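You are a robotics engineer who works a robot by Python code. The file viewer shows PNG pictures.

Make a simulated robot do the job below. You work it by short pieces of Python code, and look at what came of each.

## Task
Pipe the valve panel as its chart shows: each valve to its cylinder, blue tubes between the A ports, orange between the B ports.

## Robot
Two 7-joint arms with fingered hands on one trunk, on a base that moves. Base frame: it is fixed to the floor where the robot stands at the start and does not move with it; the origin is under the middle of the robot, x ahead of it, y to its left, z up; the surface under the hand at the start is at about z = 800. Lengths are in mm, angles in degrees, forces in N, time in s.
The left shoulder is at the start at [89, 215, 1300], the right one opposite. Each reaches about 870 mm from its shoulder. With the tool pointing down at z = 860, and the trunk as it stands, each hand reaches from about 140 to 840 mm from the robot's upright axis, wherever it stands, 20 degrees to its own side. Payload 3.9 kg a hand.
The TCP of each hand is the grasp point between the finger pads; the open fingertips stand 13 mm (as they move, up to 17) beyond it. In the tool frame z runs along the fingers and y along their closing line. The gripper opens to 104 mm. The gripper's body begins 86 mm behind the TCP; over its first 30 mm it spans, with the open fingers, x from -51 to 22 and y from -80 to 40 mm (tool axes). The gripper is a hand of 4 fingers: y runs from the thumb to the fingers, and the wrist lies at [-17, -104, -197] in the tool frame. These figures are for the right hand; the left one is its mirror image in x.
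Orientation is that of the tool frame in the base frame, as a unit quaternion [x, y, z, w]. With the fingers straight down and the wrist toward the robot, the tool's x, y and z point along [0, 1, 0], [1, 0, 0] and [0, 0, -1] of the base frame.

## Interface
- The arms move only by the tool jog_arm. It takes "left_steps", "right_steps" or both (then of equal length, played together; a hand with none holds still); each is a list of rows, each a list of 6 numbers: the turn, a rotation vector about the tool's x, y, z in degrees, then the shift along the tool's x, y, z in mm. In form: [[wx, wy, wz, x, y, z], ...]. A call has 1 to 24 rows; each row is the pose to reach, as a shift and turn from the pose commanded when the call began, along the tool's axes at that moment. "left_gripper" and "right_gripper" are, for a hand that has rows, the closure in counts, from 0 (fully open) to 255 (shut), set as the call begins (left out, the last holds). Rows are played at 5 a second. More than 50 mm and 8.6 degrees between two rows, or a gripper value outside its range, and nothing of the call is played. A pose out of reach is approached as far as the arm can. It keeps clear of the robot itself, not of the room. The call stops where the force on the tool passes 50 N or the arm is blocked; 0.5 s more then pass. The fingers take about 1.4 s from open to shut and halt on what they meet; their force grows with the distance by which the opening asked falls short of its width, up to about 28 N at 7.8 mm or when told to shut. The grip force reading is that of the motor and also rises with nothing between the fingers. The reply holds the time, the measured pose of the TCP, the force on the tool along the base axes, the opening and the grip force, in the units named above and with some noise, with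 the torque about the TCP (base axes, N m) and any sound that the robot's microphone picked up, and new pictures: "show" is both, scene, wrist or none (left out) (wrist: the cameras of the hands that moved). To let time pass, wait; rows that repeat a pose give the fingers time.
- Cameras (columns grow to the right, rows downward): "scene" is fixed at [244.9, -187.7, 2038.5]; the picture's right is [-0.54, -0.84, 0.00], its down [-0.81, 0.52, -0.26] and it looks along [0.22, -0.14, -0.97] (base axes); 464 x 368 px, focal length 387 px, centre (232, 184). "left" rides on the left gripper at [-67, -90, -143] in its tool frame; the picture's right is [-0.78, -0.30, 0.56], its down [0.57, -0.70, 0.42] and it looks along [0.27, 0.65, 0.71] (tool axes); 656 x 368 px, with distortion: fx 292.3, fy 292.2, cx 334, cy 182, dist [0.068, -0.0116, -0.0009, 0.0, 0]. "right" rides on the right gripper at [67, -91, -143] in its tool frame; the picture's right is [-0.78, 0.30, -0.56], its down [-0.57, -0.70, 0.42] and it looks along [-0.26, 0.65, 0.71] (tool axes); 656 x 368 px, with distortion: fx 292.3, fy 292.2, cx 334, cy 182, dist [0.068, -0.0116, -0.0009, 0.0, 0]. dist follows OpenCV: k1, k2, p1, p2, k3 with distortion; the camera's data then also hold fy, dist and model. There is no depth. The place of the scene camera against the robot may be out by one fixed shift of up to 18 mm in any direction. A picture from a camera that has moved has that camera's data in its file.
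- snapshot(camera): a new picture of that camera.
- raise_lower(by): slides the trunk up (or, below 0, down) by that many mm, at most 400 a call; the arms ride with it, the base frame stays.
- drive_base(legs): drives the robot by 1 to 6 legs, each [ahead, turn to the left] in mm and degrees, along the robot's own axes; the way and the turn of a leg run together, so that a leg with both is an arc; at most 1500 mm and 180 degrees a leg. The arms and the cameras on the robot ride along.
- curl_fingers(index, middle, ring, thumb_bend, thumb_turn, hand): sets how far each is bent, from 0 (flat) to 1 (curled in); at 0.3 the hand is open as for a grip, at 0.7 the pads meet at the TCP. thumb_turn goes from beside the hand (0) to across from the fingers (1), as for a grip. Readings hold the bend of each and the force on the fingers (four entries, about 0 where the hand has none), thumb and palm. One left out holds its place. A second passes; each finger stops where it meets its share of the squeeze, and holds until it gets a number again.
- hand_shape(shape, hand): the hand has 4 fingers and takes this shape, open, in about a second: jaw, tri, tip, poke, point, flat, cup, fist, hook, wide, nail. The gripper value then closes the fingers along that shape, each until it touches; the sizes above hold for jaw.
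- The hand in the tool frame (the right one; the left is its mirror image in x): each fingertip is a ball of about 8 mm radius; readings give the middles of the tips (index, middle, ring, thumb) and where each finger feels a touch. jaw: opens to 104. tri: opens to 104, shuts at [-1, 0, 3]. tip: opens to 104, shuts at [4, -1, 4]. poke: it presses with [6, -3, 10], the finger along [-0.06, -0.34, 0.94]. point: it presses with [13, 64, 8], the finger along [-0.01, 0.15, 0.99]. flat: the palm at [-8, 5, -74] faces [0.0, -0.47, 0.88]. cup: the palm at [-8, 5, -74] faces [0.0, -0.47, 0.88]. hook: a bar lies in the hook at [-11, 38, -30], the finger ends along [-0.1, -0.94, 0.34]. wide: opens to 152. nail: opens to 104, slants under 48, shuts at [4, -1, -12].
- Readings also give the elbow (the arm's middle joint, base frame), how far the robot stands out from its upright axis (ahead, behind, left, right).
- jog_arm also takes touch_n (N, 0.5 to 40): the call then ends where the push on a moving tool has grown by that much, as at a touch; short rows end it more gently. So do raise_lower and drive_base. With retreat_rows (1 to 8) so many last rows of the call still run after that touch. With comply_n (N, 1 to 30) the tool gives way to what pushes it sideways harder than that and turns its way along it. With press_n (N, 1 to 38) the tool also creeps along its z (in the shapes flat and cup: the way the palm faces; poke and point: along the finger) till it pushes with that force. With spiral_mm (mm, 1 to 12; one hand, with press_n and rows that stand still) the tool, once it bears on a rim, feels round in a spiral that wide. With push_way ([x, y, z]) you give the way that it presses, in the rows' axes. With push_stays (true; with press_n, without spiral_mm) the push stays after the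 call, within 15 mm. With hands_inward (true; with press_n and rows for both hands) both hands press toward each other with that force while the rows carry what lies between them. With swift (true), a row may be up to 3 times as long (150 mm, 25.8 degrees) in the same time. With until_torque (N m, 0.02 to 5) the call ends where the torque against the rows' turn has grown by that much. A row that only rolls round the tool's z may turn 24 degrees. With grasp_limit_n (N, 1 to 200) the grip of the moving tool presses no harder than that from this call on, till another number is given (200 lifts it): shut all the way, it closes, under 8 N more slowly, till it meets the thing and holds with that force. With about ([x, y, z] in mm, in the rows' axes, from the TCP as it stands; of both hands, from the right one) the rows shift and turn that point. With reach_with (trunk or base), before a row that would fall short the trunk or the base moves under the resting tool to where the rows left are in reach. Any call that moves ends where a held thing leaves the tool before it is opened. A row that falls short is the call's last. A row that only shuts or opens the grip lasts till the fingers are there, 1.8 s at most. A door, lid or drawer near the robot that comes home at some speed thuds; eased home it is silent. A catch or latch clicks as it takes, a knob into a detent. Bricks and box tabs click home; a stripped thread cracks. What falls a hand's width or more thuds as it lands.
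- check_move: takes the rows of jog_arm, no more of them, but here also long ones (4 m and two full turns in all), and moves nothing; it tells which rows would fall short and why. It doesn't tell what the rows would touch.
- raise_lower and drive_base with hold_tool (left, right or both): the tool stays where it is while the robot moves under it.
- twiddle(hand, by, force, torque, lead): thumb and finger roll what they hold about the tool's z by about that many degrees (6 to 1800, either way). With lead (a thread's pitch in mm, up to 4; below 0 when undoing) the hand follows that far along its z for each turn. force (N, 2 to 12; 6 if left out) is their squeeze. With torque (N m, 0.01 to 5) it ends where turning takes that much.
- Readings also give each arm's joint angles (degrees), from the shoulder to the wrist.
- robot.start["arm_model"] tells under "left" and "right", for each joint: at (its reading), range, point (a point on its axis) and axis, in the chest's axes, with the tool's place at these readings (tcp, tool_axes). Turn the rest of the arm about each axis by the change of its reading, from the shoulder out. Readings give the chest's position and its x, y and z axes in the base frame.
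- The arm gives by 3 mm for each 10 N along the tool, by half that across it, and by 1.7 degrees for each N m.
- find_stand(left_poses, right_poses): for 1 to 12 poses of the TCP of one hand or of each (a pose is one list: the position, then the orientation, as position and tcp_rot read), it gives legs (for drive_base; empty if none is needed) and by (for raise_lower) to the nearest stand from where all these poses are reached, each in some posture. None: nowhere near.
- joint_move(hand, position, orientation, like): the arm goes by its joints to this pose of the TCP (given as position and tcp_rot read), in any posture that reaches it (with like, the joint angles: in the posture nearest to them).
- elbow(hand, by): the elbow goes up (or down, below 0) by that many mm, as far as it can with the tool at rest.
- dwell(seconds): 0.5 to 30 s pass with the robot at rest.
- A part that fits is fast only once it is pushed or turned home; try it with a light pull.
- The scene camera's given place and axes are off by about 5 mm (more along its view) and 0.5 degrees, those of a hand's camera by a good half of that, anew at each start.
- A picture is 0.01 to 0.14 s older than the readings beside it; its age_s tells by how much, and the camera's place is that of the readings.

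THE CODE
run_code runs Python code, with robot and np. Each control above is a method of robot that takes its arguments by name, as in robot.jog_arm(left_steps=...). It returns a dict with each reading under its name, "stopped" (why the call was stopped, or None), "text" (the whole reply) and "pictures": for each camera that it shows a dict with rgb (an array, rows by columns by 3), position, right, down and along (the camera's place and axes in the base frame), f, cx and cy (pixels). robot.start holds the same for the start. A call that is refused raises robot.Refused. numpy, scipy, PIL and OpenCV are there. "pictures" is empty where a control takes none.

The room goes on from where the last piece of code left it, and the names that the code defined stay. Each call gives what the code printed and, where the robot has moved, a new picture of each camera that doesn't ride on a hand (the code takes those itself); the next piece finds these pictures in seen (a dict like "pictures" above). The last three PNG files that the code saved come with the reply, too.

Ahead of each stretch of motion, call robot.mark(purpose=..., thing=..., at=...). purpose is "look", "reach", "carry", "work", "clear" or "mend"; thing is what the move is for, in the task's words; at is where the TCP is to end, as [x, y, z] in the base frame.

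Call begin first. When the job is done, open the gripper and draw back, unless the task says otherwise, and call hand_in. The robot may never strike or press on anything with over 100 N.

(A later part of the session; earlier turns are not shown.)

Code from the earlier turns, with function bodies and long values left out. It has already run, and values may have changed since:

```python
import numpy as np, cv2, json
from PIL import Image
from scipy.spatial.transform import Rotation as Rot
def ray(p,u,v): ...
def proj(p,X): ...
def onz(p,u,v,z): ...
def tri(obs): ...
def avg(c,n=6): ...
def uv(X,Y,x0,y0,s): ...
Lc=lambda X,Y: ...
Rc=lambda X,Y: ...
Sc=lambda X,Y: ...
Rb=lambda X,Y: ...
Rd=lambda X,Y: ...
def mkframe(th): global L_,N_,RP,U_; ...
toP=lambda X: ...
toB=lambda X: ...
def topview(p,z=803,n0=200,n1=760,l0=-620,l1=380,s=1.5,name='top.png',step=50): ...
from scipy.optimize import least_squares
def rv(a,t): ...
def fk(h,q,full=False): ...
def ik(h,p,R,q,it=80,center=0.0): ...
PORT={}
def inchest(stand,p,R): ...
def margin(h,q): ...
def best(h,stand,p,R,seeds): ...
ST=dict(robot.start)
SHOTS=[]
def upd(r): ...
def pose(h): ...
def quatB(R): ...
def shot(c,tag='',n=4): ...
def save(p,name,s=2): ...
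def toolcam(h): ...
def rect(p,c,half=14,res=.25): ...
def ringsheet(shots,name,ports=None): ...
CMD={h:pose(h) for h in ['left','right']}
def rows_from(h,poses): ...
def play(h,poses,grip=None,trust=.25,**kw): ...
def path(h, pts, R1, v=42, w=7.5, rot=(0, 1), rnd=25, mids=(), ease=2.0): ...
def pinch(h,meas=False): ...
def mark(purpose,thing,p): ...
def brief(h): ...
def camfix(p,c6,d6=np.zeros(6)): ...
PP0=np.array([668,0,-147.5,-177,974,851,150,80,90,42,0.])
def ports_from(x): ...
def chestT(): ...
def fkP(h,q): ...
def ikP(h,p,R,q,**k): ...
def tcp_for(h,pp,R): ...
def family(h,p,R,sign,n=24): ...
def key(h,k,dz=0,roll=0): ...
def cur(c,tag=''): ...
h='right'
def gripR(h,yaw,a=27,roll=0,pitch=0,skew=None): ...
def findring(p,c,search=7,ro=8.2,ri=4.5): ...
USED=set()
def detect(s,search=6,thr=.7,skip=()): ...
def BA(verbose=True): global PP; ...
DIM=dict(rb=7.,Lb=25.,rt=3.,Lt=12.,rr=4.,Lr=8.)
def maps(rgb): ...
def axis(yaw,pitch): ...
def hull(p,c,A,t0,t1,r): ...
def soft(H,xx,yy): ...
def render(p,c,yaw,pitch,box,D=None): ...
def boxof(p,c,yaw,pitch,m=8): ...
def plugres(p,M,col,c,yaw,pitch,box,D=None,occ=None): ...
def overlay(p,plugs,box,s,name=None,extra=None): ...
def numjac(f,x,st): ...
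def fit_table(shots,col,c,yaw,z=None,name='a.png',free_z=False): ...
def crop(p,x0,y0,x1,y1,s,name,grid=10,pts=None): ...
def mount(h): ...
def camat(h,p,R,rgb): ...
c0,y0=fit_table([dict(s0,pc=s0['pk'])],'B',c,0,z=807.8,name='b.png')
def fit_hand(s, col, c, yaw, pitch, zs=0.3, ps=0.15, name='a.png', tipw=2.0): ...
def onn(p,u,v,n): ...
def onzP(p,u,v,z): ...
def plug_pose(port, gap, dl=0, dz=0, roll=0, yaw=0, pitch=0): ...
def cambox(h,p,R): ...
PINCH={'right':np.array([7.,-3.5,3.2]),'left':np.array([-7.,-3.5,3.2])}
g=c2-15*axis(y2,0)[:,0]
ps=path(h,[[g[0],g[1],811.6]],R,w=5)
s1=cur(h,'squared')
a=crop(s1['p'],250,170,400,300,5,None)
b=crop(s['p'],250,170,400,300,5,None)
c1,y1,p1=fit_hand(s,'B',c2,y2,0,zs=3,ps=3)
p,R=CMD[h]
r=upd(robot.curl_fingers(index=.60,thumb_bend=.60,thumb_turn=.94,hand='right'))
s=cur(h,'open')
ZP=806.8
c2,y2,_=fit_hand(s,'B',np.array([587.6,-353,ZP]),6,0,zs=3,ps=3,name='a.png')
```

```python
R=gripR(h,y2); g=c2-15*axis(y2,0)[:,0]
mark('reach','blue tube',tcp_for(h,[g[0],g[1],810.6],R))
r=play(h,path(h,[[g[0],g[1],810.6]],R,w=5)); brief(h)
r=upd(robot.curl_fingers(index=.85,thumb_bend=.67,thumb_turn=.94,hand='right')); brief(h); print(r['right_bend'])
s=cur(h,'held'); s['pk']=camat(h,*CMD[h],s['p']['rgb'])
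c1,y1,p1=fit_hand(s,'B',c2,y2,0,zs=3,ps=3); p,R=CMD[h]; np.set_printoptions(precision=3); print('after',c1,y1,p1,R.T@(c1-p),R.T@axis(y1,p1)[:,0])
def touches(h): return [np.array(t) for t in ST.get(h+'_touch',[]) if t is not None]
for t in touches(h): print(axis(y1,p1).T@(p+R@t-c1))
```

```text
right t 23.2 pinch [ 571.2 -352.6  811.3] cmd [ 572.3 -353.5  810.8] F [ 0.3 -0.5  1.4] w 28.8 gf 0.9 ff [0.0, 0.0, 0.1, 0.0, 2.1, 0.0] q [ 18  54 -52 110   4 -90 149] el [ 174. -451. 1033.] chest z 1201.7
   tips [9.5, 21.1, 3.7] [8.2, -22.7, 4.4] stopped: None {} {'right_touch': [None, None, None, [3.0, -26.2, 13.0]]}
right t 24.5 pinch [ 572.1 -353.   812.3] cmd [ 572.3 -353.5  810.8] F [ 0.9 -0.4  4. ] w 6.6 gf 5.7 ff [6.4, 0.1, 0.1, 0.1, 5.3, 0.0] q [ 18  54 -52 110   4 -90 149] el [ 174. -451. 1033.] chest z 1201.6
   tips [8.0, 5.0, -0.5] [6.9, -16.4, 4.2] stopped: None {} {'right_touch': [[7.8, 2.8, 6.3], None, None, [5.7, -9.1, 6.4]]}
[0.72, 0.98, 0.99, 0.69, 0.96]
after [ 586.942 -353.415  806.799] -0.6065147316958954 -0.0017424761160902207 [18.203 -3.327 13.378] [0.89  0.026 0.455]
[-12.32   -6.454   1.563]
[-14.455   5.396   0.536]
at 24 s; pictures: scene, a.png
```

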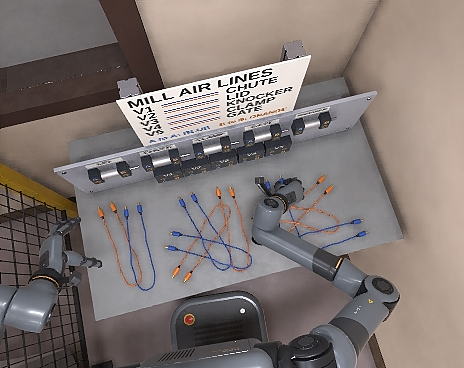

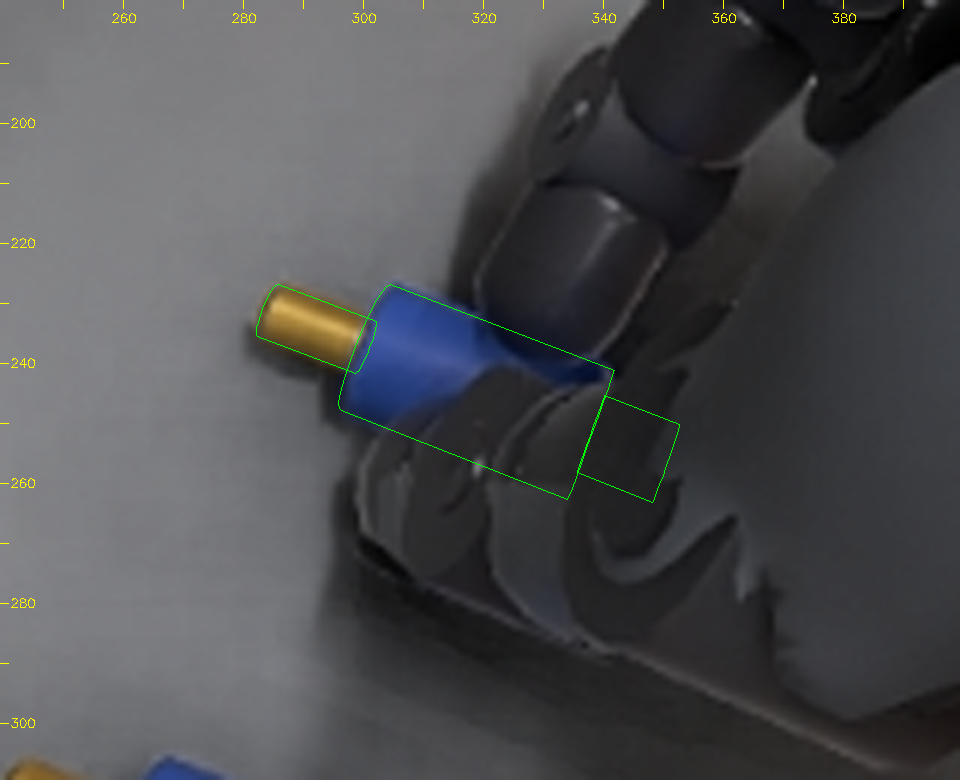

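```python
r=upd(robot.curl_fingers(thumb_bend=.76,hand='right')); brief(h); print(r['right_bend'])
s=cur(h,'held'); s['pk']=camat(h,*CMD[h],s['p']['rgb'])
c1,y1,p1=fit_hand(s,'B',c1,y1,0,zs=3,ps=3,name='b.png'); p,R=CMD[h]; np.set_printoptions(precision=3); print('after',c1,y1,p1,R.T@(c1-p),R.T@axis(y1,p1)[:,0])
for t in touches(h): print(axis(y1,p1).T@(p+R@t-c1))
HELD=dict(c=R.T@(c1-p),A=R.T@axis(y1,p1),col='B')
PP0[5]=855.4
pp,RR=plug_pose('V5A',14); g=pinch(h); e=pp+RR@PINCH[h]
mark('carry','blue tube to V5 port A',pp)
r=play(h,path(h,[g+[5,0,35],e+[-12,0,0],e],RR,v=22,rnd=12)); brief(h)
s=cur(h,'pre V5A'); s['pk']=camat(h,*CMD[h],s['p']['rgb']); p,R=CMD[h]
overlay(s['pk'],[(p+R@HELD['c'],0,0)],[200,130,400,330],5,'a.png',extra=proj(s['pk'],toB([PORT['V5A'],PORT['V5B']])))
```

```text
right t 25.4 pinch [ 571.7 -352.7  811.2] cmd [ 572.3 -353.5  810.8] F [0.  1.2 3.7] w 4.9 gf 11.3 ff [11.8, 0.0, 0.0, 0.0, 10.7, 0.0] q [ 18  54 -52 110   4 -90 149] el [ 174. -451. 1033.] chest z 1202.8
   tips [7.9, 8.2, 0.1] [6.5, -11.1, 3.3] stopped: None {} {'right_touch': [[6.7, 5.6, 5.4], None, None, [6.0, -5.7, 6.0]]}
[0.71, 0.98, 0.99, 0.69, 0.98]
after [ 586.843 -355.405  806.799] 4.185985322124492 -0.0013576045508070147 [18.088 -1.339 13.317] [ 0.889 -0.057  0.454]
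[-14.119  -6.14    1.861]
[-13.819   5.162   1.024]
STOP/short: stopped in row 4 (right hand): the held thing left the tool; the commanded pose is now the measured one [-49.9 -17.8 -29.7]
right t 26.5 pinch [ 577.1 -352.8  831.8] cmd [ 577.1 -352.8  831.8] F [-0.2  1.1 -0.2] w 0.1 gf 0.0 ff [0.0, 0.1, 0.0, 0.0, 0.0, 0.0] q [ 19  54 -49 111   6 -93 148] el [ 176. -451. 1032.] chest z 1202.2
   tips [6.8, 4.8, -2.3] [7.7, -6.5, 1.9] stopped: stopped in row 4 (right hand): the held thing left the tool; the commanded pose is now the measured one {'stopped in row 4 (right hand)': 'the held thing left the tool; the commanded pose is now the measured one'} {}
at 27 s; pictures: scene, b.png, a.png
```

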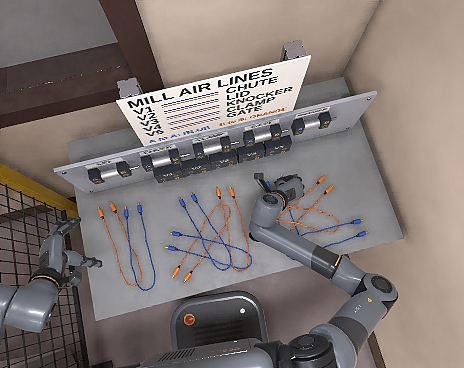

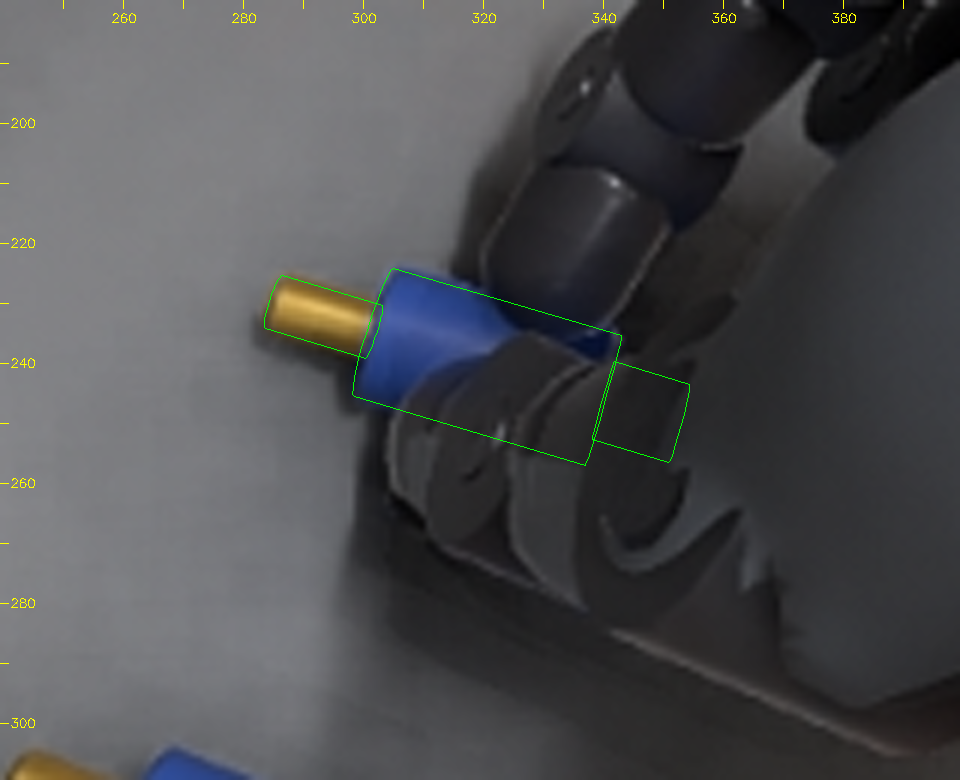

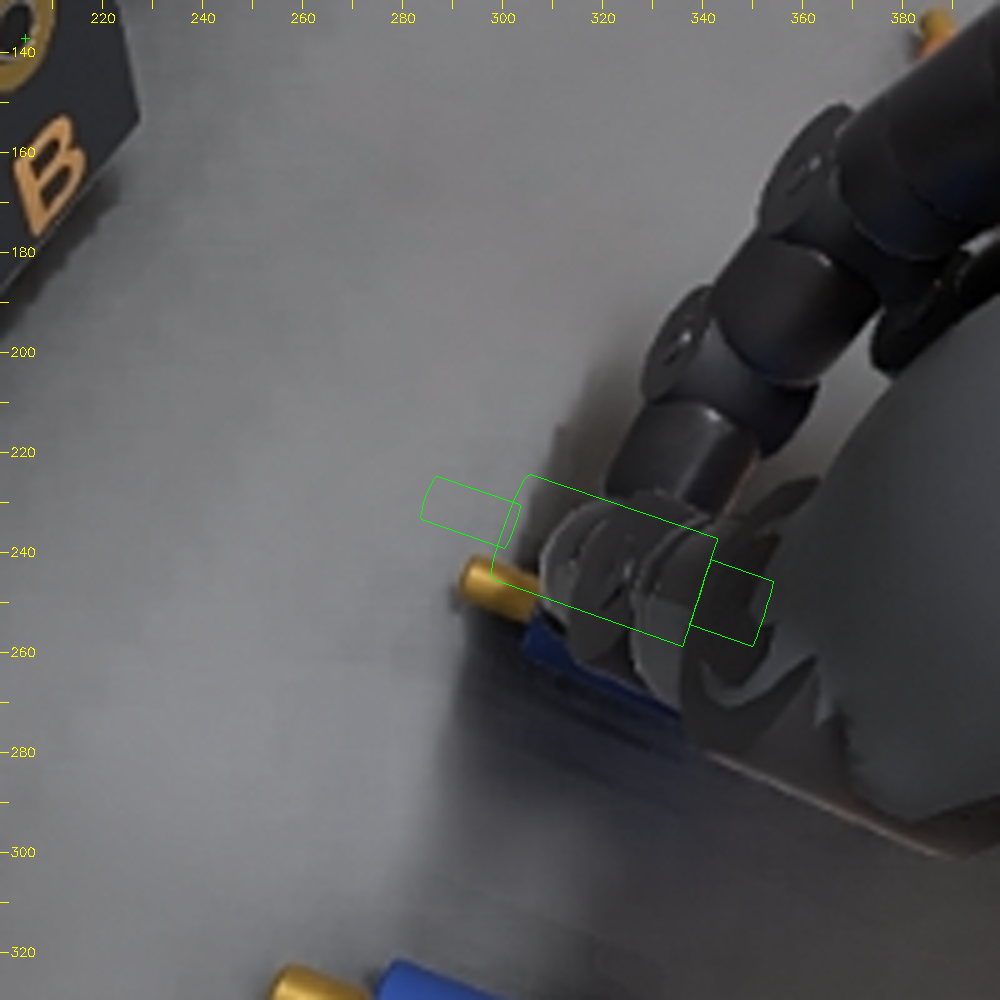

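```python
PINCH={'right':np.array([3.3,-2.,3.5]),'left':np.array([-3.3,-2.,3.5])}; SKEW=14.
A_T=33
R=gripR(h,0,a=A_T)
mark('mend','blue tube',tcp_for(h,[572,-355,826],R))
r=play(h,path(h,[[572,-355,826]],R,w=6),grip=200); brief(h); print(r['right_shape'],r['right_bend'],r['right_fingertips'])
s=cur(h,'hover'); s['pk']=camat(h,*CMD[h],s['p']['rgb'])
c2,y2,_=fit_hand(s,'B',np.array([587,-354,ZP]),2,0,zs=3,ps=3,name='a.png'); print(c2,y2)
```

```text
right t 27.9 pinch [ 573.7 -354.5  825.2] cmd [ 572.4 -354.9  825.8] F [ 0.2 -0.2  0.2] w 23.4 gf 0.0 ff [0.0, 0.0, 0.0, 0.1, 0.1, 0.0] q [ 15  48 -44 110   4 -95 157] el [ 171. -428. 1009.] chest z 1201.9
   tips [8.2, 17.8, 3.8] [0.4, -19.8, 3.3] stopped: None {} {}
tip [0.62, 0.93, 0.95, 0.61, 1.0] [[8.2, 17.8, 3.8], [-11.1, -3.8, -45.2], [-29.9, -7.7, -54.5], [0.4, -19.8, 3.3]]
[ 586.3 -357.3  806.8] -2.765231771807082
at 28 s; pictures: scene, a.png
```

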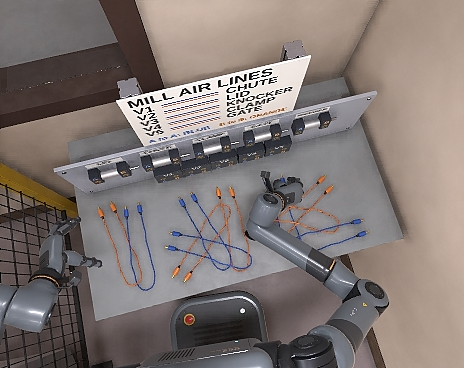

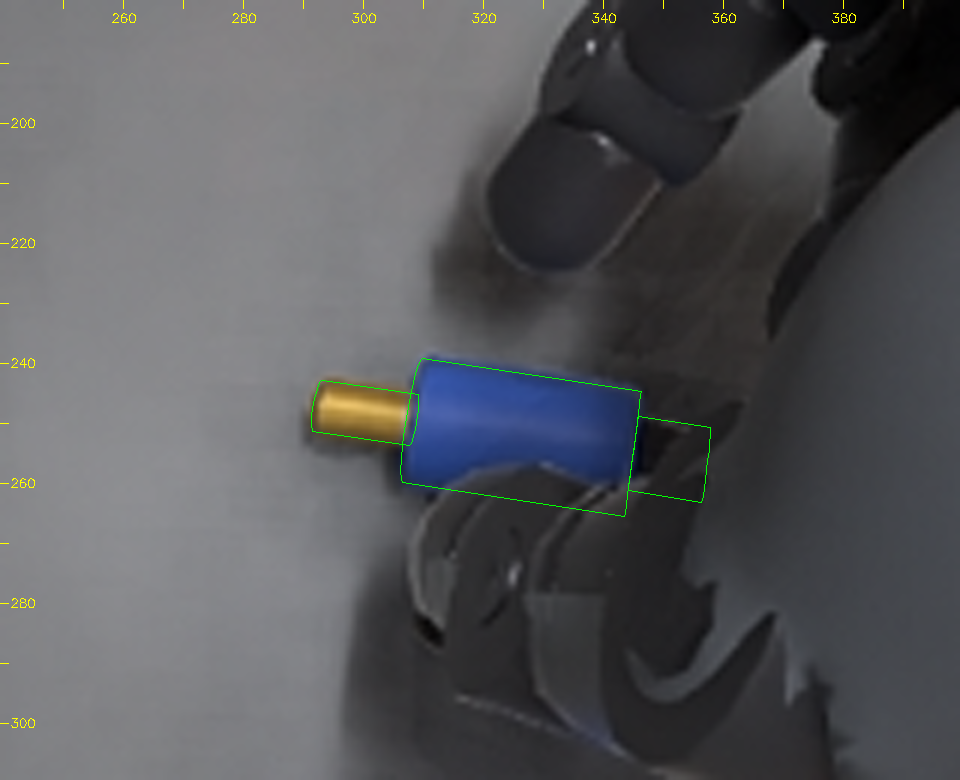

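```python
R=gripR(h,y2,a=A_T); g=c2-14*axis(y2,0)[:,0]
mark('reach','blue tube',tcp_for(h,[g[0],g[1],810],R))
r=play(h,path(h,[[g[0],g[1],811]],R,v=10),touch_n=3); brief(h)
def way(h,v): return (CMD[h][1].T@np.array(v,float)).round(4).tolist()
r=play(h,[CMD[h]]*2,press_n=3,push_way=way(h,[0,0,-1])); brief(h)
r=play(h,[CMD[h]],grip=255,grasp_limit_n=14,press_n=3,push_way=way(h,[0,0,-1])); brief(h); print(r['text'][-400:])
s=cur(h,'held'); s['pk']=camat(h,*CMD[h],s['p']['rgb'])
c1,y1,p1=fit_hand(s,'B',c2+[0,4,0],y2+12,0,zs=3,ps=3); p,R=CMD[h]; np.set_printoptions(precision=3); print('after',c1,y1,p1,R.T@(c1-p),R.T@axis(y1,p1)[:,0])
for t in touches(h): print(axis(y1,p1).T@(p+R@t-c1))
```

```text
right t 29.2 pinch [ 573.  -357.7  810.2] cmd [ 572.5 -356.9  810.8] F [ 0.3 -0.2  1.4] w 23.4 gf 0.1 ff [0.0, 0.1, 0.0, 0.0, 0.0, 0.0] q [ 13  43 -41 106   0 -95 156] el [ 165. -413.  989.] chest z 1202.1
   tips [8.2, 17.8, 3.8] [0.4, -19.8, 3.3] stopped: None {} {}
right t 29.9 pinch [ 572.5 -356.3  810.4] cmd [ 572.5 -356.3  810.4] F [0.  0.  3.4] w 23.4 gf 0.1 ff [3.5, 0.1, 0.1, 0.1, 0.1, 0.0] q [ 13  43 -42 106   0 -95 156] el [ 164. -409.  990.] chest z 1202.1
   tips [8.2, 17.8, 3.8] [0.4, -19.8, 3.3] stopped: None {} {'right_touch': [[4.0, 19.3, 13.1], None, None, None]}
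right t 31.4 pinch [ 573.  -355.9  811.3] cmd [ 573.  -355.9  811.3] F [ 0.3 -0.3  4.8] w 9.2 gf 13.9 ff [10.2, 0.0, 0.1, 0.0, 9.9, 0.0] q [ 13  43 -41 106   0 -95 156] el [ 163. -414.  988.] chest z 1202.1
   tips [6.8, 5.7, 3.1] [-1.5, -10.9, 1.2] stopped: None {} {'right_touch': [[4.4, 1.8, 4.3], None, None, [-1.1, -7.6, 3.3]]}
[13.0, 42.9, -41.4, 106.0, -0.1, -95.1, 155.8]
right_elbow: [27.7, -443.8, 987.5]
right joints allow a turn about the tool's z of: [90.0, -140.0]
trunk travel left (down, up): [-655.0, 285.0]
robot x, y, heading: [49.4, -9.3, -23.6]
stands out: [571.0, 235.0, 574.0, 481.0]
chest position: [49.2, -10.1, 1202.1]
chest axes: [[0.9143, -0.405, 0.0004], [0.405, 0.9143, -0.0002], [-0.0003, 0.0003, 1.0]]
after [ 586.116 -353.061  806.8  ] 8.250854441821394 -0.00024220962968769563 [10.547 -7.37  14.394] [ 0.75  -0.381  0.541]
[-13.56   -4.955   3.917]
[-14.648   5.896   3.077]
at 32 s; pictures: scene, a.png
```

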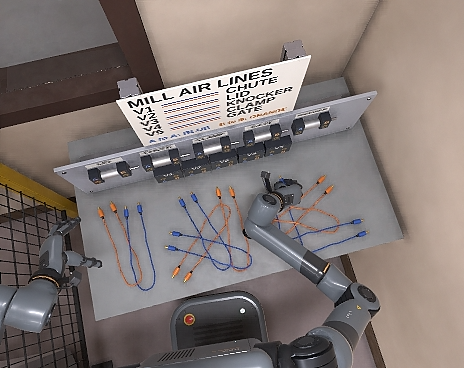

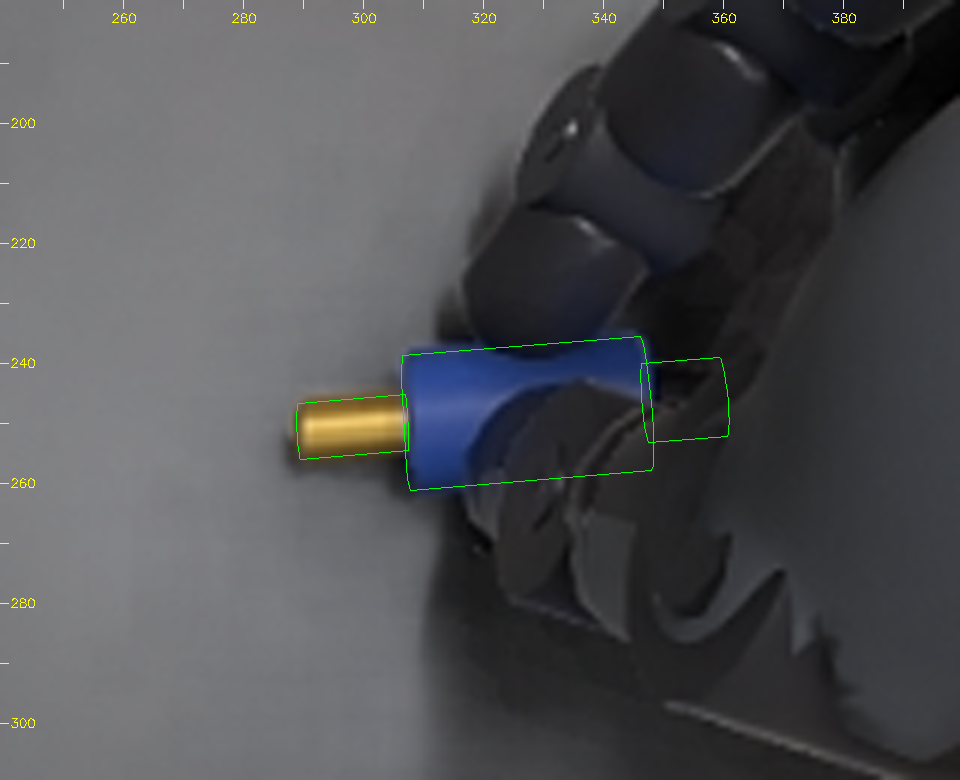

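```python
HELD=dict(c=R.T@(c1-p),A=R.T@axis(y1,p1),col='B')
mark('carry','blue tube to V5 port A',p+[0,0,10])
r=play(h,[(p+[0,0,z],R) for z in (2,5,10)]); brief(h)
s=cur(h,'lifted'); s['pk']=camat(h,*CMD[h],s['p']['rgb']); p,R=CMD[h]
overlay(s['pk'],[(p+R@HELD['c'],y1,0)],[240,180,400,310],6,'a.png');
```

```text
right t 32.7 pinch [ 571.4 -357.1  818.3] cmd [ 572.6 -356.2  820.6] F [ 0.6  0.6 -0.2] w 8.6 gf 6.5 ff [3.4, 0.0, 0.0, 0.0, 3.3, 0.1] q [ 13  43 -41 107   0 -96 155] el [ 163. -412.  991.] chest z 1202.0
   tips [6.9, 6.9, 2.2] [-0.3, -10.9, 2.5] stopped: None {} {'right_touch': [[4.9, 2.1, 3.1], None, None, [0.8, -8.3, 2.4]]}
at 33 s; pictures: scene, a.png
```

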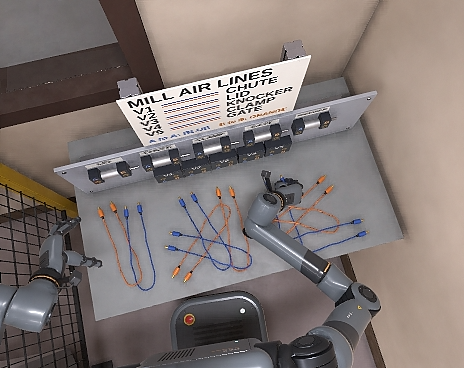

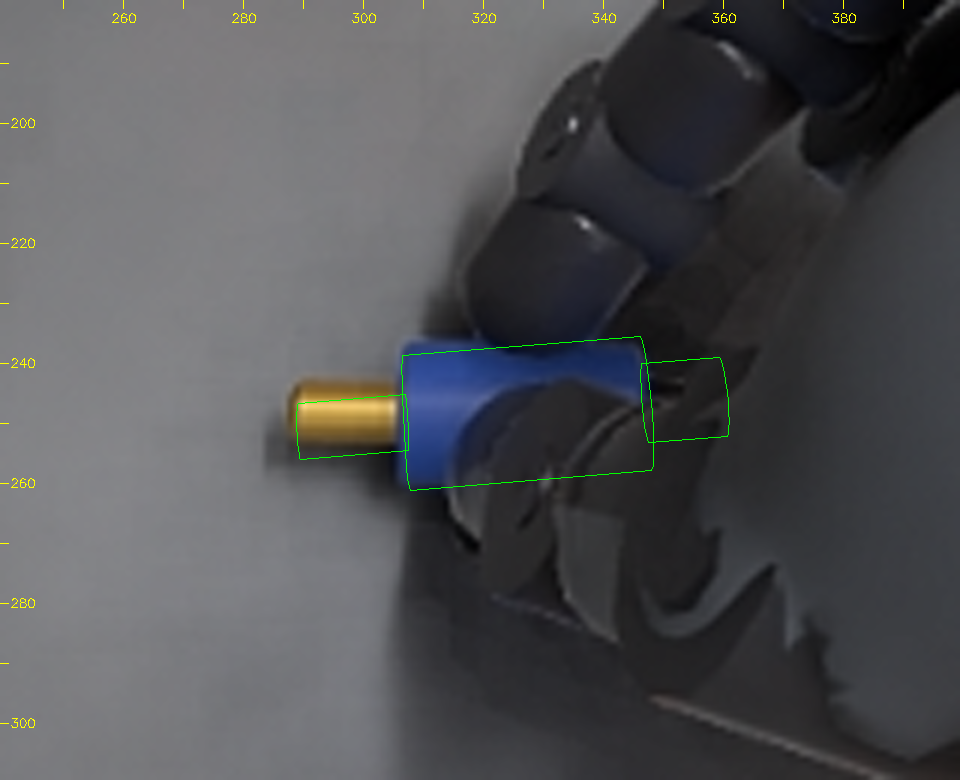

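```python
def edge_pts(pc,c,yaw,pitch,D):
    # sample points and outward normals (image) on the plug's outline: body sides, body front, tip sides, tip end
    A=axis(yaw,pitch); o=toP(pc['position']); out=[]
    def side(t,r,sg):
        x=c+t*A[:,0]; v=o-x; v-=A[:,0]*(v@A[:,0]); dv=np.linalg.norm(v); v/=dv; w=np.cross(A[:,0],v); k=r/dv
        return x+r*(k*v+sg*np.sqrt(1-k*k)*w), sg*w
    for sg in(1,-1):
        for t in np.arange(-D['Lb']+2,-1.4,1.5): out.append((*side(t,D['rb'],sg),'b',t))
        for t in np.arange(2,D['Lt']-1.9,1.): out.append((*side(t,D['rt'],sg),'t',t))
    v=o-c; front=v@A[:,0]>0; v-=A[:,0]*(v@A[:,0]); v/=np.linalg.norm(v); w=np.cross(A[:,0],v)
    def rim(t,r,u,sgn):
        x=c+t*A[:,0]; f=((o-x)@A[:,0])*sgn>0; return x+r*(u*w+(-1 if f else 1)*np.sqrt(1-u*u)*v), sgn*A[:,0]
    for u in(-.8,-.65,.65,.8): out.append((*rim(0,D['rb'],u,1),'b',0)); out.append((*rim(-D['Lb'],D['rb'],u,-1),'b',-D['Lb']))
    for u in(-.4,0,.4): out.append((*rim(D['Lt'],D['rt']*.7,u,1),'t',D['Lt']))
    X=np.array([e[0] for e in out]); Nn=np.array([e[1] for e in out]); q=proj(pc,toB(X)); n=proj(pc,toB(X+.3*Nn))-q; n/=np.linalg.norm(n,axis=1)[:,None]
    return q,n,[e[2] for e in out],np.array([e[3] for e in out])
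from scipy.ndimage import map_coordinates
def chroma(rgb,col):
    f=rgb.astype(float); return {'B':f[...,2]-f[...,0],'O':f[...,0]-f[...,2],'T':(f[...,0]+f[...,1])/2-f[...,2]}[col]
s=SHOTS[-1]; s_=SHOTS[-2]
a=crop(s_['p'],275,220,375,285,8,None); b=crop(s['p'],275,220,375,285,8,None)
Image.fromarray(np.hstack([a,b])).save('a.png')
tags=[(i,t['tag']) for i,t in enumerate(SHOTS)]; print(tags)
sq=[t for t in SHOTS if t['tag'] in('squared','open','at B4b')]
for t in sq:
    M=maps(t['p']['rgb']); cc,yy=fit_table([dict(t,pc=t['pk'])],'B',[587,-349],3,z=ZP,name=None); b=boxof(t['pk'],cc,yy,0,6); b[2]-=6
    f=lambda x:plugres(t['pk'],M,'B',np.array([x[0],x[1],ZP]),x[2],0,b,dict(DIM,rb=x[3],Lb=x[4],rt=x[5],Lt=x[6]))
    print(t['tag'],least_squares(f,[cc[0],cc[1],yy,6.7,24.5,2.8,10.8],jac=lambda x:numjac(f,x,[.1]*7),max_nfev=15).x)
```

```text
[(0, 'start'), (1, 'start'), (2, 'start'), (3, 'turned'), (4, 'turned'), (5, 'turned'), (6, 'park'), (7, 'lowered'), (8, 'hover B4b'), (9, 'at B4b'), (10, 'held B4b'), (11, 'thumb turned'), (12, 'squared'), (13, 'held'), (14, 'open'), (15, 'held'), (16, 'held'), (17, 'pre V5A'), (18, 'hover'), (19, 'held'), (20, 'lifted')]
at B4b [ 587.8 -352.     0.2    7.1   25.2    2.9   11. ]
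squared [ 586.8 -345.7    5.3    7.1   23.1    2.8   10.8]
open [ 587.5 -353.8    1.9    7.3   24.7    2.8   10.7]
at 33 s; pictures: a.png
```

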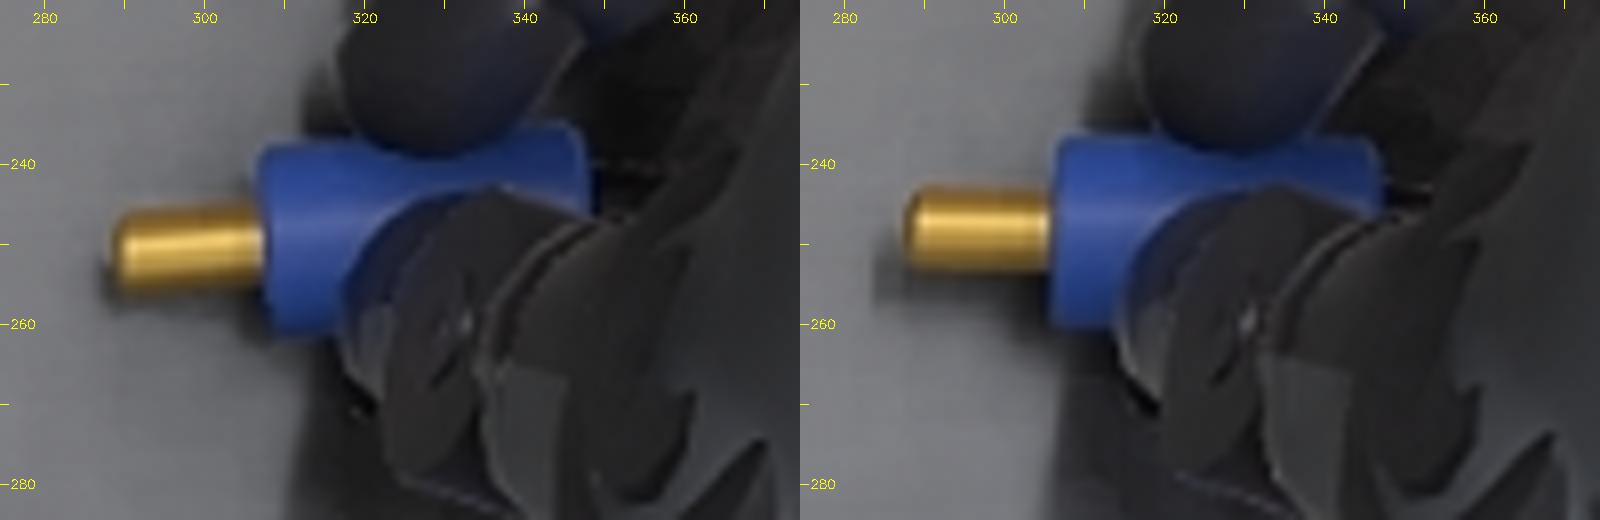

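```python
DIM.update(rb=7.05,Lb=24.5,rt=2.9,Lt=10.9); ZP=807.
p,R=CMD[h]
c1,y1,p1=fit_hand(s,'B',p+R@HELD['c'],y1-4,0,zs=3,ps=3,name=None); print(c1,y1,p1)
HELD=dict(c=R.T@(c1-p),A=R.T@axis(y1,p1),col='B')
# anchor the port heights to the felt bench
PP0[5]=855.5
import copy
def BA2(verbose=False):
    BA(verbose)
pp,RR=plug_pose('V5A',12); cb=cambox(h,*plug_pose('V5A',-11)); print('cam',cb.max(0),cb.min(0))
g=pinch(h); e=pp+RR@PINCH[h]
mark('carry','blue tube to V5 port A',pp)
r=play(h,path(h,[g+[8,2,25],e+[-12,0,0],e],RR,v=14,rnd=12)); brief(h)
s=cur(h,'pre V5A'); s['pk']=camat(h,*CMD[h],s['p']['rgb']); p,R=CMD[h]
overlay(s['pk'],[(p+R@HELD['c'],0,0)],[200,130,400,330],5,'a.png',extra=proj(s['pk'],toB([PORT['V5A'],PORT['V5B']]))); save(s['p'],'b.png')
```

```text
[ 586.3 -354.3  816. ] 2.3267235026442608 -0.0009025802368279018
cam [ 661.  -241.9 1060.8] [ 634.5 -281.2 1020.3]
right t 34.8 pinch [ 629.7 -339.7  859.1] cmd [ 629.6 -339.7  861.2] F [ 0.1  0.3 -2. ] w 7.9 gf 6.6 ff [3.3, 0.0, 0.0, 0.0, 3.2, 0.1] q [  25   37  -40   99    3 -102  153] el [ 226. -387.  996.] chest z 1202.1
   tips [6.9, 6.9, 2.2] [-0.3, -10.9, 2.5] stopped: None {} {'right_touch': [[4.7, 1.2, 3.2], None, None, [-0.2, -6.9, 4.3]]}
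at 36 s; pictures: scene, a.png, b.png
```

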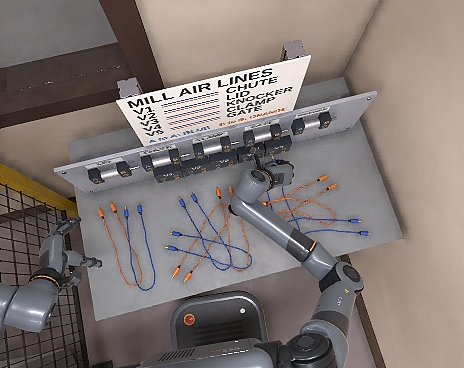

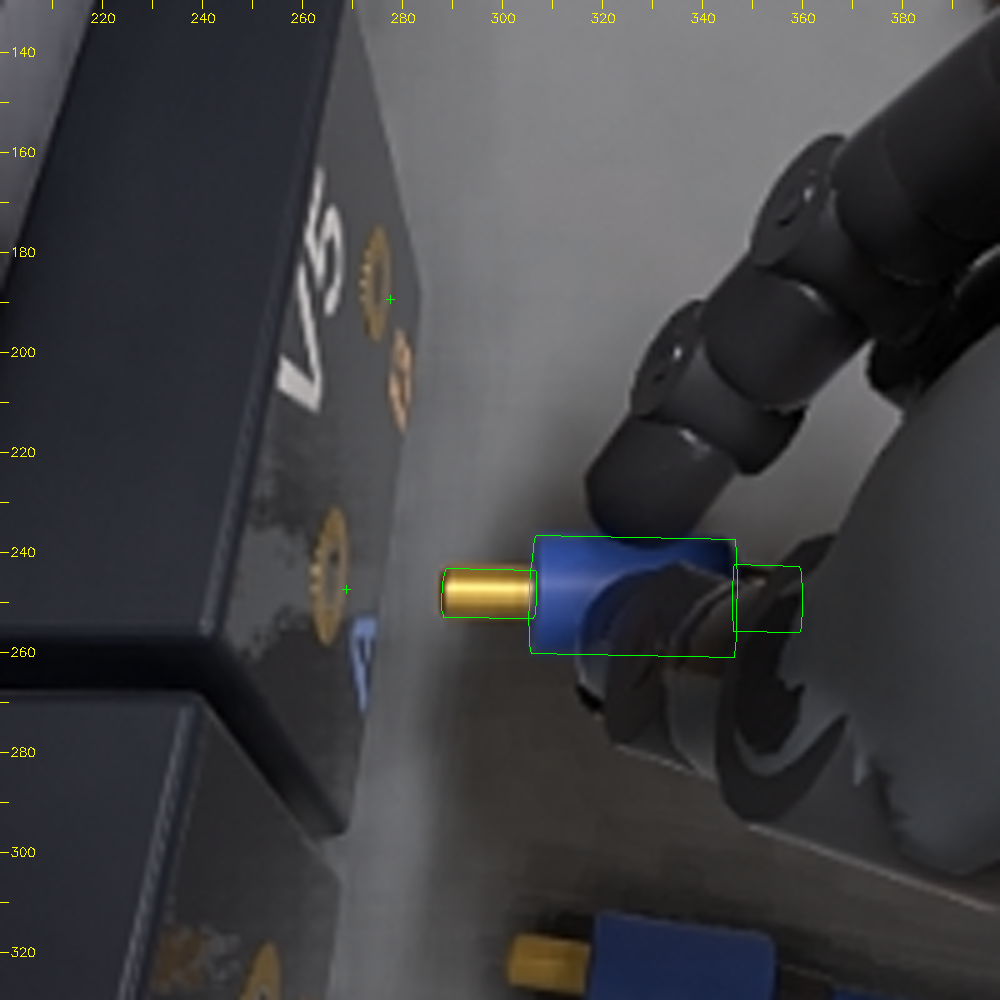

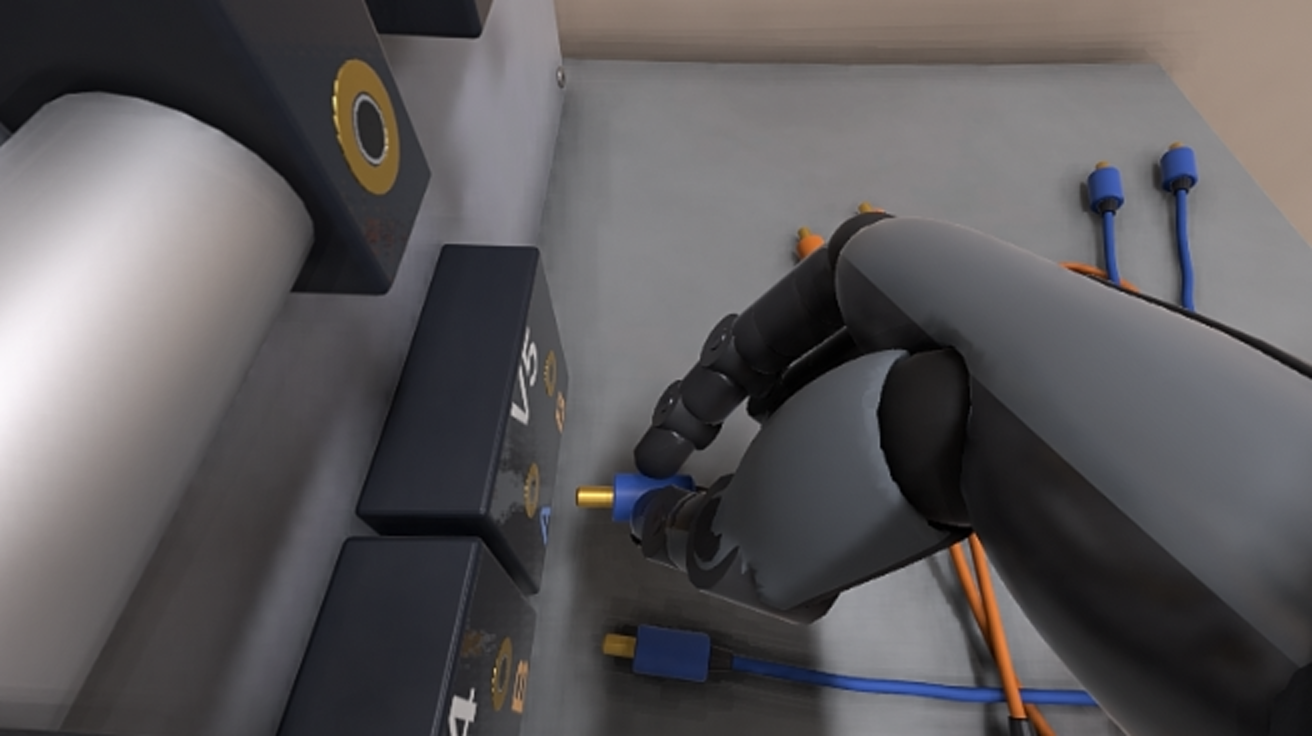

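```python
def ringimg(p,c,box,ss=3):
    xs=box[0]+(np.arange((box[2]-box[0])*ss)+.5)/ss-.5; ys=box[1]+(np.arange((box[3]-box[1])*ss)+.5)/ss-.5
    im=np.zeros((len(ys),len(xs)),np.uint8); a=np.linspace(0,2*np.pi,48,endpoint=False)
    for rr,val in((8.2,255),(4.6,0)):
        q=proj(p,toB(c+np.stack([0*a,rr*np.cos(a),rr*np.sin(a)],1))); q=(q-box[:2]+.5)*ss-.5
        cv2.fillPoly(im,[np.round(q*16).astype(np.int32)],val,shift=4)
    return cv2.GaussianBlur(cv2.resize(im.astype(np.float32)/255,(box[2]-box[0],box[3]-box[1]),interpolation=cv2.INTER_AREA),(0,0),.7)
def findring2(p,c,mm=4):
    v=toB(c)-p['position']; D=np.linalg.norm(v)
    if v@p['along']<.5*D or toP(v)[0]<.04*D: return None
    a=np.linspace(0,2*np.pi,16); q=proj(p,toB(c+np.stack([0*a,8.2*np.cos(a),8.2*np.sin(a)],1))); q0=proj(p,toB(c))
    box=np.r_[np.floor(q.min(0))-3,np.ceil(q.max(0))+4].astype(int); sr=int(np.ceil(mm*292/D))+1
    if box[0]<0 or box[1]<0 or box[2]>656 or box[3]>368: return None
    T=ringimg(p,c,box); f=p['rgb'].astype(np.float32); y=np.pad((f[...,0]+f[...,1])/2-f[...,2],sr,mode='edge')
    Cc=cv2.matchTemplate(y[box[1]:box[3]+2*sr,box[0]:box[2]+2*sr],T,cv2.TM_CCOEFF_NORMED)
    j,i=np.unravel_index(Cc.argmax(),Cc.shape)
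    if min(i,j)==0 or max(i,j)==2*sr: return None
    sub=lambda a,b,c:(a-c)/(2*(a-2*b+c)-1e-9)
    return q0+[i-sr+sub(*Cc[j,i-1:i+2]),j-sr+sub(*Cc[j-1:j+2,i])],float(Cc[j,i])
def locate(s,thr=.72,mm=5,sp=1.5,sr_=.25,verbose=True):
    # refine the tool pose of a shot against the panel's rings
    h=s['cam']; p0,R0=s['cmd']; x=np.zeros(6)
    cam=lambda x:camat(h,p0+x[:3],Rot.from_rotvec(np.radians(x[3:])).as_matrix()@R0,s['p']['rgb'])
    for it in range(2):
        pc=cam(x); ob={}
        for k in PORT:
            if k in USED: continue
            f=findring2(pc,PORT[k],mm if it==0 else 2.5)
            if f and f[1]>thr: ob[k]=f
        if not ob: break
        X=toB([PORT[k] for k in ob]); O=np.array([f[0] for f in ob.values()]); sg=np.array([.25+.1*292/np.linalg.norm(xx-pc['position']) for xx in X])[:,None]
        def res(x):
            e=(np.atleast_2d(proj(cam(x),X))-O)/sg; e=e/np.sqrt(np.sqrt(1+(e**2).sum(1,keepdims=True)/4)); return np.r_[e.ravel(),x[:3]/sp,x[3:]/sr_]
        x=least_squares(res,x).x
    s['pk']=cam(x); s['true']=(p0+x[:3],Rot.from_rotvec(np.radians(x[3:])).as_matrix()@R0); s['rings']={k:f[0] for k,f in ob.items()}
    if verbose:
        np.set_printoptions(precision=2); print('locate',x,{k:(round(f[1],2),(f[0]-proj(s['pk'],toB(PORT[k]))).round(1).tolist()) for k,f in ob.items()})
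    return x
for t in SHOTS:
    if t['cam']=='right' and 'cmd' in t: print(t['tag'],end=' '); locate(t)
```

```text
hover B4b locate [-0.91  0.41 -2.76  0.07  0.14 -0.02] {'V4B': (0.87, [-0.0, 0.1]), 'V5A': (0.93, [0.0, -0.0]), 'V5B': (0.93, [-0.0, -0.3])}
at B4b locate [-2.11  0.71 -2.26  0.02  0.06  0.01] {'V5A': (0.97, [-0.0, 0.0]), 'V5B': (0.97, [-0.1, -0.1])}
held B4b locate [-2.28  1.09 -2.11  0.01  0.05  0.  ] {'V5A': (0.97, [0.0, -0.0]), 'V5B': (0.97, [-0.1, -0.1])}
thumb turned locate [-2.78  0.86 -2.49  0.01  0.06 -0.  ] {'V5A': (0.97, [0.0, -0.0]), 'V5B': (0.97, [-0.1, -0.1])}
squared locate [-1.6   1.07 -1.98  0.21  0.06 -0.16] {'V4B': (0.96, [0.2, 0.2]), 'V5A': (0.97, [-0.1, -0.1]), 'V5B': (0.97, [-0.1, -0.3])}
held locate [-1.83  1.37 -1.39  0.17  0.03 -0.13] {'V4B': (0.96, [0.2, 0.1]), 'V5A': (0.97, [-0.2, -0.1]), 'V5B': (0.97, [-0.1, -0.2])}
open locate [-1.76  1.24 -1.77  0.18  0.05 -0.13] {'V4B': (0.96, [0.2, 0.1]), 'V5A': (0.97, [-0.2, -0.1]), 'V5B': (0.97, [-0.1, -0.2])}
held locate [-1.31  0.02 -0.48  0.01 -0.01 -0.04] {'V5A': (0.97, [0.1, -0.0]), 'V5B': (0.97, [-0.1, 0.0])}
held locate [-1.07  0.74 -0.46 -0.02 -0.   -0.01] {'V5A': (0.97, [0.1, -0.1]), 'V5B': (0.97, [-0.1, 0.0])}
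pre V5A locate [-1.39  0.12 -0.97 -0.02  0.03  0.03] {'V4B': (0.92, [-0.0, -0.0]), 'V5A': (0.97, [-0.0, 0.0]), 'V5B': (0.97, [0.0, -0.0])}
hover locate [-0.89  0.85 -1.07 -0.05  0.04  0.08] {'V5A': (0.97, [-0.1, -0.1]), 'V5B': (0.97, [0.1, 0.0])}
held locate [-1.55  0.64 -2.24  0.    0.07  0.03] {'V5A': (0.97, [-0.0, 0.0]), 'V5B': (0.97, [-0.0, -0.1])}
lifted locate [-2.11  0.37 -3.26  0.02  0.12  0.04] {'V5A': (0.97, [-0.1, 0.1]), 'V5B': (0.97, [0.0, -0.2])}
pre V5A locate [-1.43  0.4  -3.14  0.06  0.2   0.02] {'GATEB': (0.97, [0.1, 0.0]), 'V4B': (0.74, [-0.1, 0.2]), 'V5A': (0.83, [-0.0, -0.1]), 'V5B': (0.79, [-0.1, -0.4])}
at 36 s; pictures: none, as the robot has not moved
```

```python
for t in SHOTS:
    if t['cam']!='scene' and 'cmd' not in t and 'pc' in t:
        ob={}
        for k in PORT:
            f=findring2(t['pc'],PORT[k],3)
            if f and f[1]>.72: ob[k]=f[0]
        t['rings']=ob
PP0[5]=856
BA(True)
use=[t for t in SHOTS if t['cam']=='right' and t.get('rings') and t['tag'] in('start','turned','lowered','hover B4b','squared','open','pre V5A')]
cB,yB=fit_table(use,'B',[586,-303],0,z=808,free_z=True); print(cB,yB, 'port above plug axis',PORT['V5A'][2]-cB[2])
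```

```text
right start 10 med 0.11 max 0.22 [ 0.77 -0.54 -0.48  0.02  0.01 -0.01]
left turned 7 med 0.15 max 0.43 [-0.37 -0.31 -0.18 -0.07  0.03 -0.03]
right turned 8 med 0.13 max 0.18 [-1.15  0.19  0.22 -0.01 -0.05 -0.08]
left park 10 med 0.08 max 0.14 [ 0.4  -0.02 -0.28  0.06  0.02 -0.01]
right lowered 9 med 0.11 max 0.20 [-0.16  0.15  0.2  -0.02  0.02 -0.03]
right hover B4b 3 med 0.09 max 0.15 [-0.46 -0.74 -0.17 -0.01  0.    0.05]
right at B4b 2 med 0.06 max 0.07 [-0.11  0.4   0.16  0.   -0.01 -0.02]
right held B4b 2 med 0.05 max 0.06 [ 0.21  0.6   0.55 -0.01  0.01 -0.02]
right thumb turned 2 med 0.05 max 0.06 [-0.22  0.23  0.3  -0.   -0.01 -0.01]
right squared 3 med 0.14 max 0.15 [-0.22  0.18  0.31 -0.07  0.01  0.05]
right held 3 med 0.05 max 0.07 [ 0.52  0.29 -0.44 -0.01  0.01  0.01]
right open 3 med 0.06 max 0.08 [ 0.66  0.28 -0.49  0.    0.02 -0.  ]
right held 2 med 0.02 max 0.03 [-0.61  0.05 -0.49 -0.   -0.02 -0.  ]
right held 2 med 0.04 max 0.04 [-0.12 -0.74  0.08  0.02 -0.    0.01]
right pre V5A 3 med 0.03 max 0.06 [-0.32 -0.55 -0.07  0.03 -0.02 -0.01]
right hover 2 med 0.12 max 0.13 [ 0.25 -0.23 -0.63  0.02 -0.    0.  ]
right held 2 med 0.06 max 0.06 [ 0.04  0.49 -0.51 -0.01 -0.01 -0.01]
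right lifted 2 med 0.05 max 0.06 [ 0.38 -0.94  0.69  0.02  0.02  0.02]
right pre V5A 4 med 0.09 max 0.11 [ 0.07  0.48  1.37 -0.01  0.01  0.05]
panel [ 666.62   -0.17 -150.14 -179.93  977.21  857.77  150.     80.01   90.     42.      0.18] 
  sd [0.81 0.13 0.66 0.63 1.33 1.34 0.05 0.05 0.04 0.04 0.16]
cal {'left': array([ 0.12, -1.33, -1.86, -0.06,  0.31, -0.27]), 'right': array([-1.83, -1.61,  2.36, -0.2 , -0.09, -0.  ])} 
  sd [1.17 1.25 1.41 0.12 0.12 0.12 0.8  0.77 1.25 0.08 0.08 0.11]
[ 585.39 -303.64  807.75] -0.5850591434497382 port above plug axis 50.01533570312665
at 36 s; pictures: none, as the robot has not moved
```

```python
ZP=807.7
sh=SHOTS[19]; s=SHOTS[-1]; print(sh['tag'],s['tag'])
locate(sh); ch,yh,_=fit_hand(sh,'B',np.array([585,-353,ZP]),8,0,zs=3,ps=3,name=None); pt,Rt=sh['true']; c_tool=Rt.T@(ch-pt); print('held',ch,yh,c_tool)
locate(s); pt,Rt=s['true']; cp=pt+Rt@c_tool; print('pred',cp)
for zs,ps in[(3,3),(.1,3),(.1,.02)]:
    cn,yn,pn=fit_hand(s,'B',cp,0,0,zs=zs,ps=ps,name=None); print(zs,ps,cn,round(yn,1),round(pn,1),'tip-port',cn+DIM['Lt']*axis(yn,pn)[:,0]-PORT['V5A'])
cn,yn,pn=fit_hand(s,'B',cp,0,0,zs=3,ps=3)
```

```text
held pre V5A
locate [-0.82  0.53 -1.68  0.01  0.06  0.03] {'V5A': (0.97, [-0.0, 0.0]), 'V5B': (0.97, [0.0, -0.1])}
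held [ 584.14 -351.74  807.7 ] 7.942988882643689 [10.8  -8.19 11.58]
locate [-0.53 -0.05 -3.15 -0.04  0.15 -0.  ] {'GATEB': (0.97, [0.1, -0.1]), 'V4B': (0.73, [-0.0, 0.2]), 'V5A': (0.83, [0.0, -0.0]), 'V5B': (0.79, [-0.1, -0.2])}
pred [ 641.12 -336.59  856.11]
3 3 [ 641.83 -337.76  856.11] 0.4 0.0 tip-port [-13.58   1.25  -1.66]
0.1 3 [ 641.82 -337.74  856.17] 0.4 0.0 tip-port [-13.59   1.27  -1.6 ]
0.1 0.02 [ 641.83 -337.75  856.14] 0.5 0.2 tip-port [-13.57   1.27  -1.6 ]
at 36 s; pictures: a.png
```

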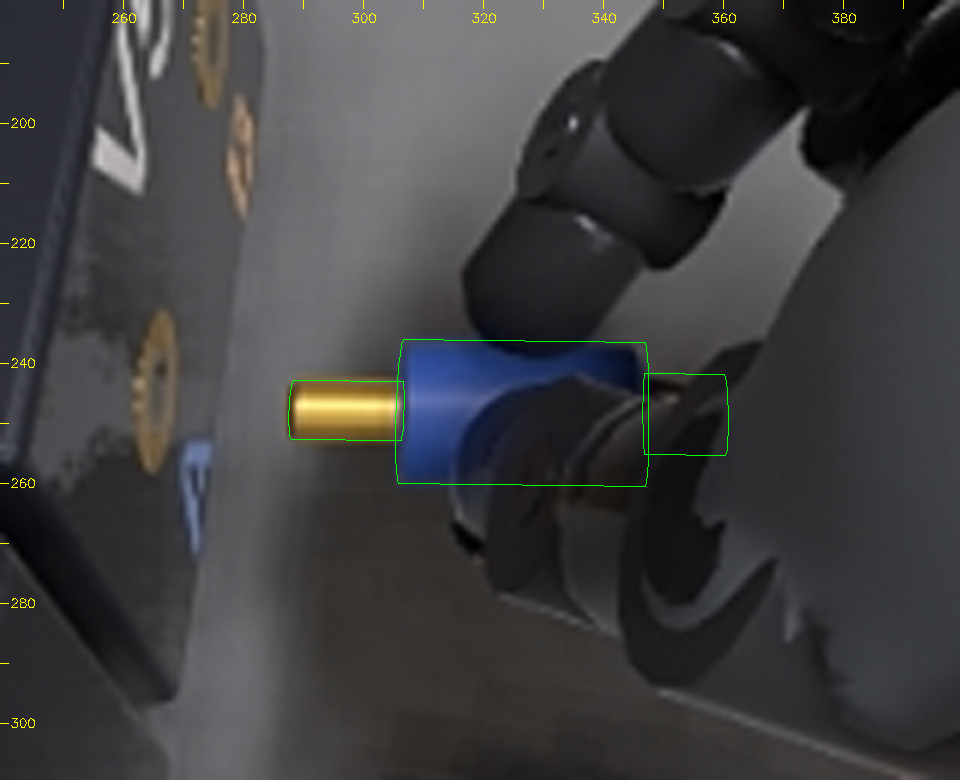

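```python
p,R=CMD[h]; d=-(cn+DIM['Lt']*axis(yn,pn)[:,0]-PORT['V5A'])
mark('work','blue tube into V5 port A',p+d+[11,0,0])
ps=[(p+[x,d[1],d[2]],R) for x in [5,d[0]-3]+list(d[0]+np.arange(-1,11.5,1.5))]
r=play(h,ps,touch_n=2.5,trust=0); brief(h); print('moved',CMD[h][0]-p, [l for l in r['text'].split('\n') if 'sound' in l or 'click' in l])
s=cur(h,'in V5A'); locate(s)
cn2,yn2,pn2=fit_hand(s,'B',s['true'][0]+s['true'][1]@c_tool,0,0,zs=3,ps=3); print(cn2-PORT['V5A'],yn2)
```

```text
STOP/short: stopped in row 8 (right hand): the held thing left the tool; the commanded pose is now the measured one [-6.6 -0.5 -1.1]
right t 37.8 pinch [ 647.5 -341.4  861.8] cmd [ 647.5 -341.4  861.8] F [-0.7  1.   0. ] w 0.0 gf 5.0 ff [0.0, 0.0, 0.0, 0.0, 0.0, 0.0] q [  27   36  -40   95    4 -101  152] el [ 241. -379.  997.] chest z 1202.1
   tips [6.8, 3.1, 4.3] [0.7, -10.0, 3.2] stopped: stopped in row 8 (right hand): the held thing left the tool; the commanded pose is now the measured one {'stopped in row 8 (right hand)': 'the held thing left the tool; the commanded pose is now the measured one'} {}
moved [18.  -1.7  0.5] []
locate [-1.59  0.5  -0.86  0.   -0.04 -0.01] {'GATEB': (0.96, [-0.0, -0.0]), 'V5B': (0.84, [-0.0, -0.0])}
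[-13.24  11.45   1.17] -49.8355731724185
at 38 s; pictures: scene, a.png
```

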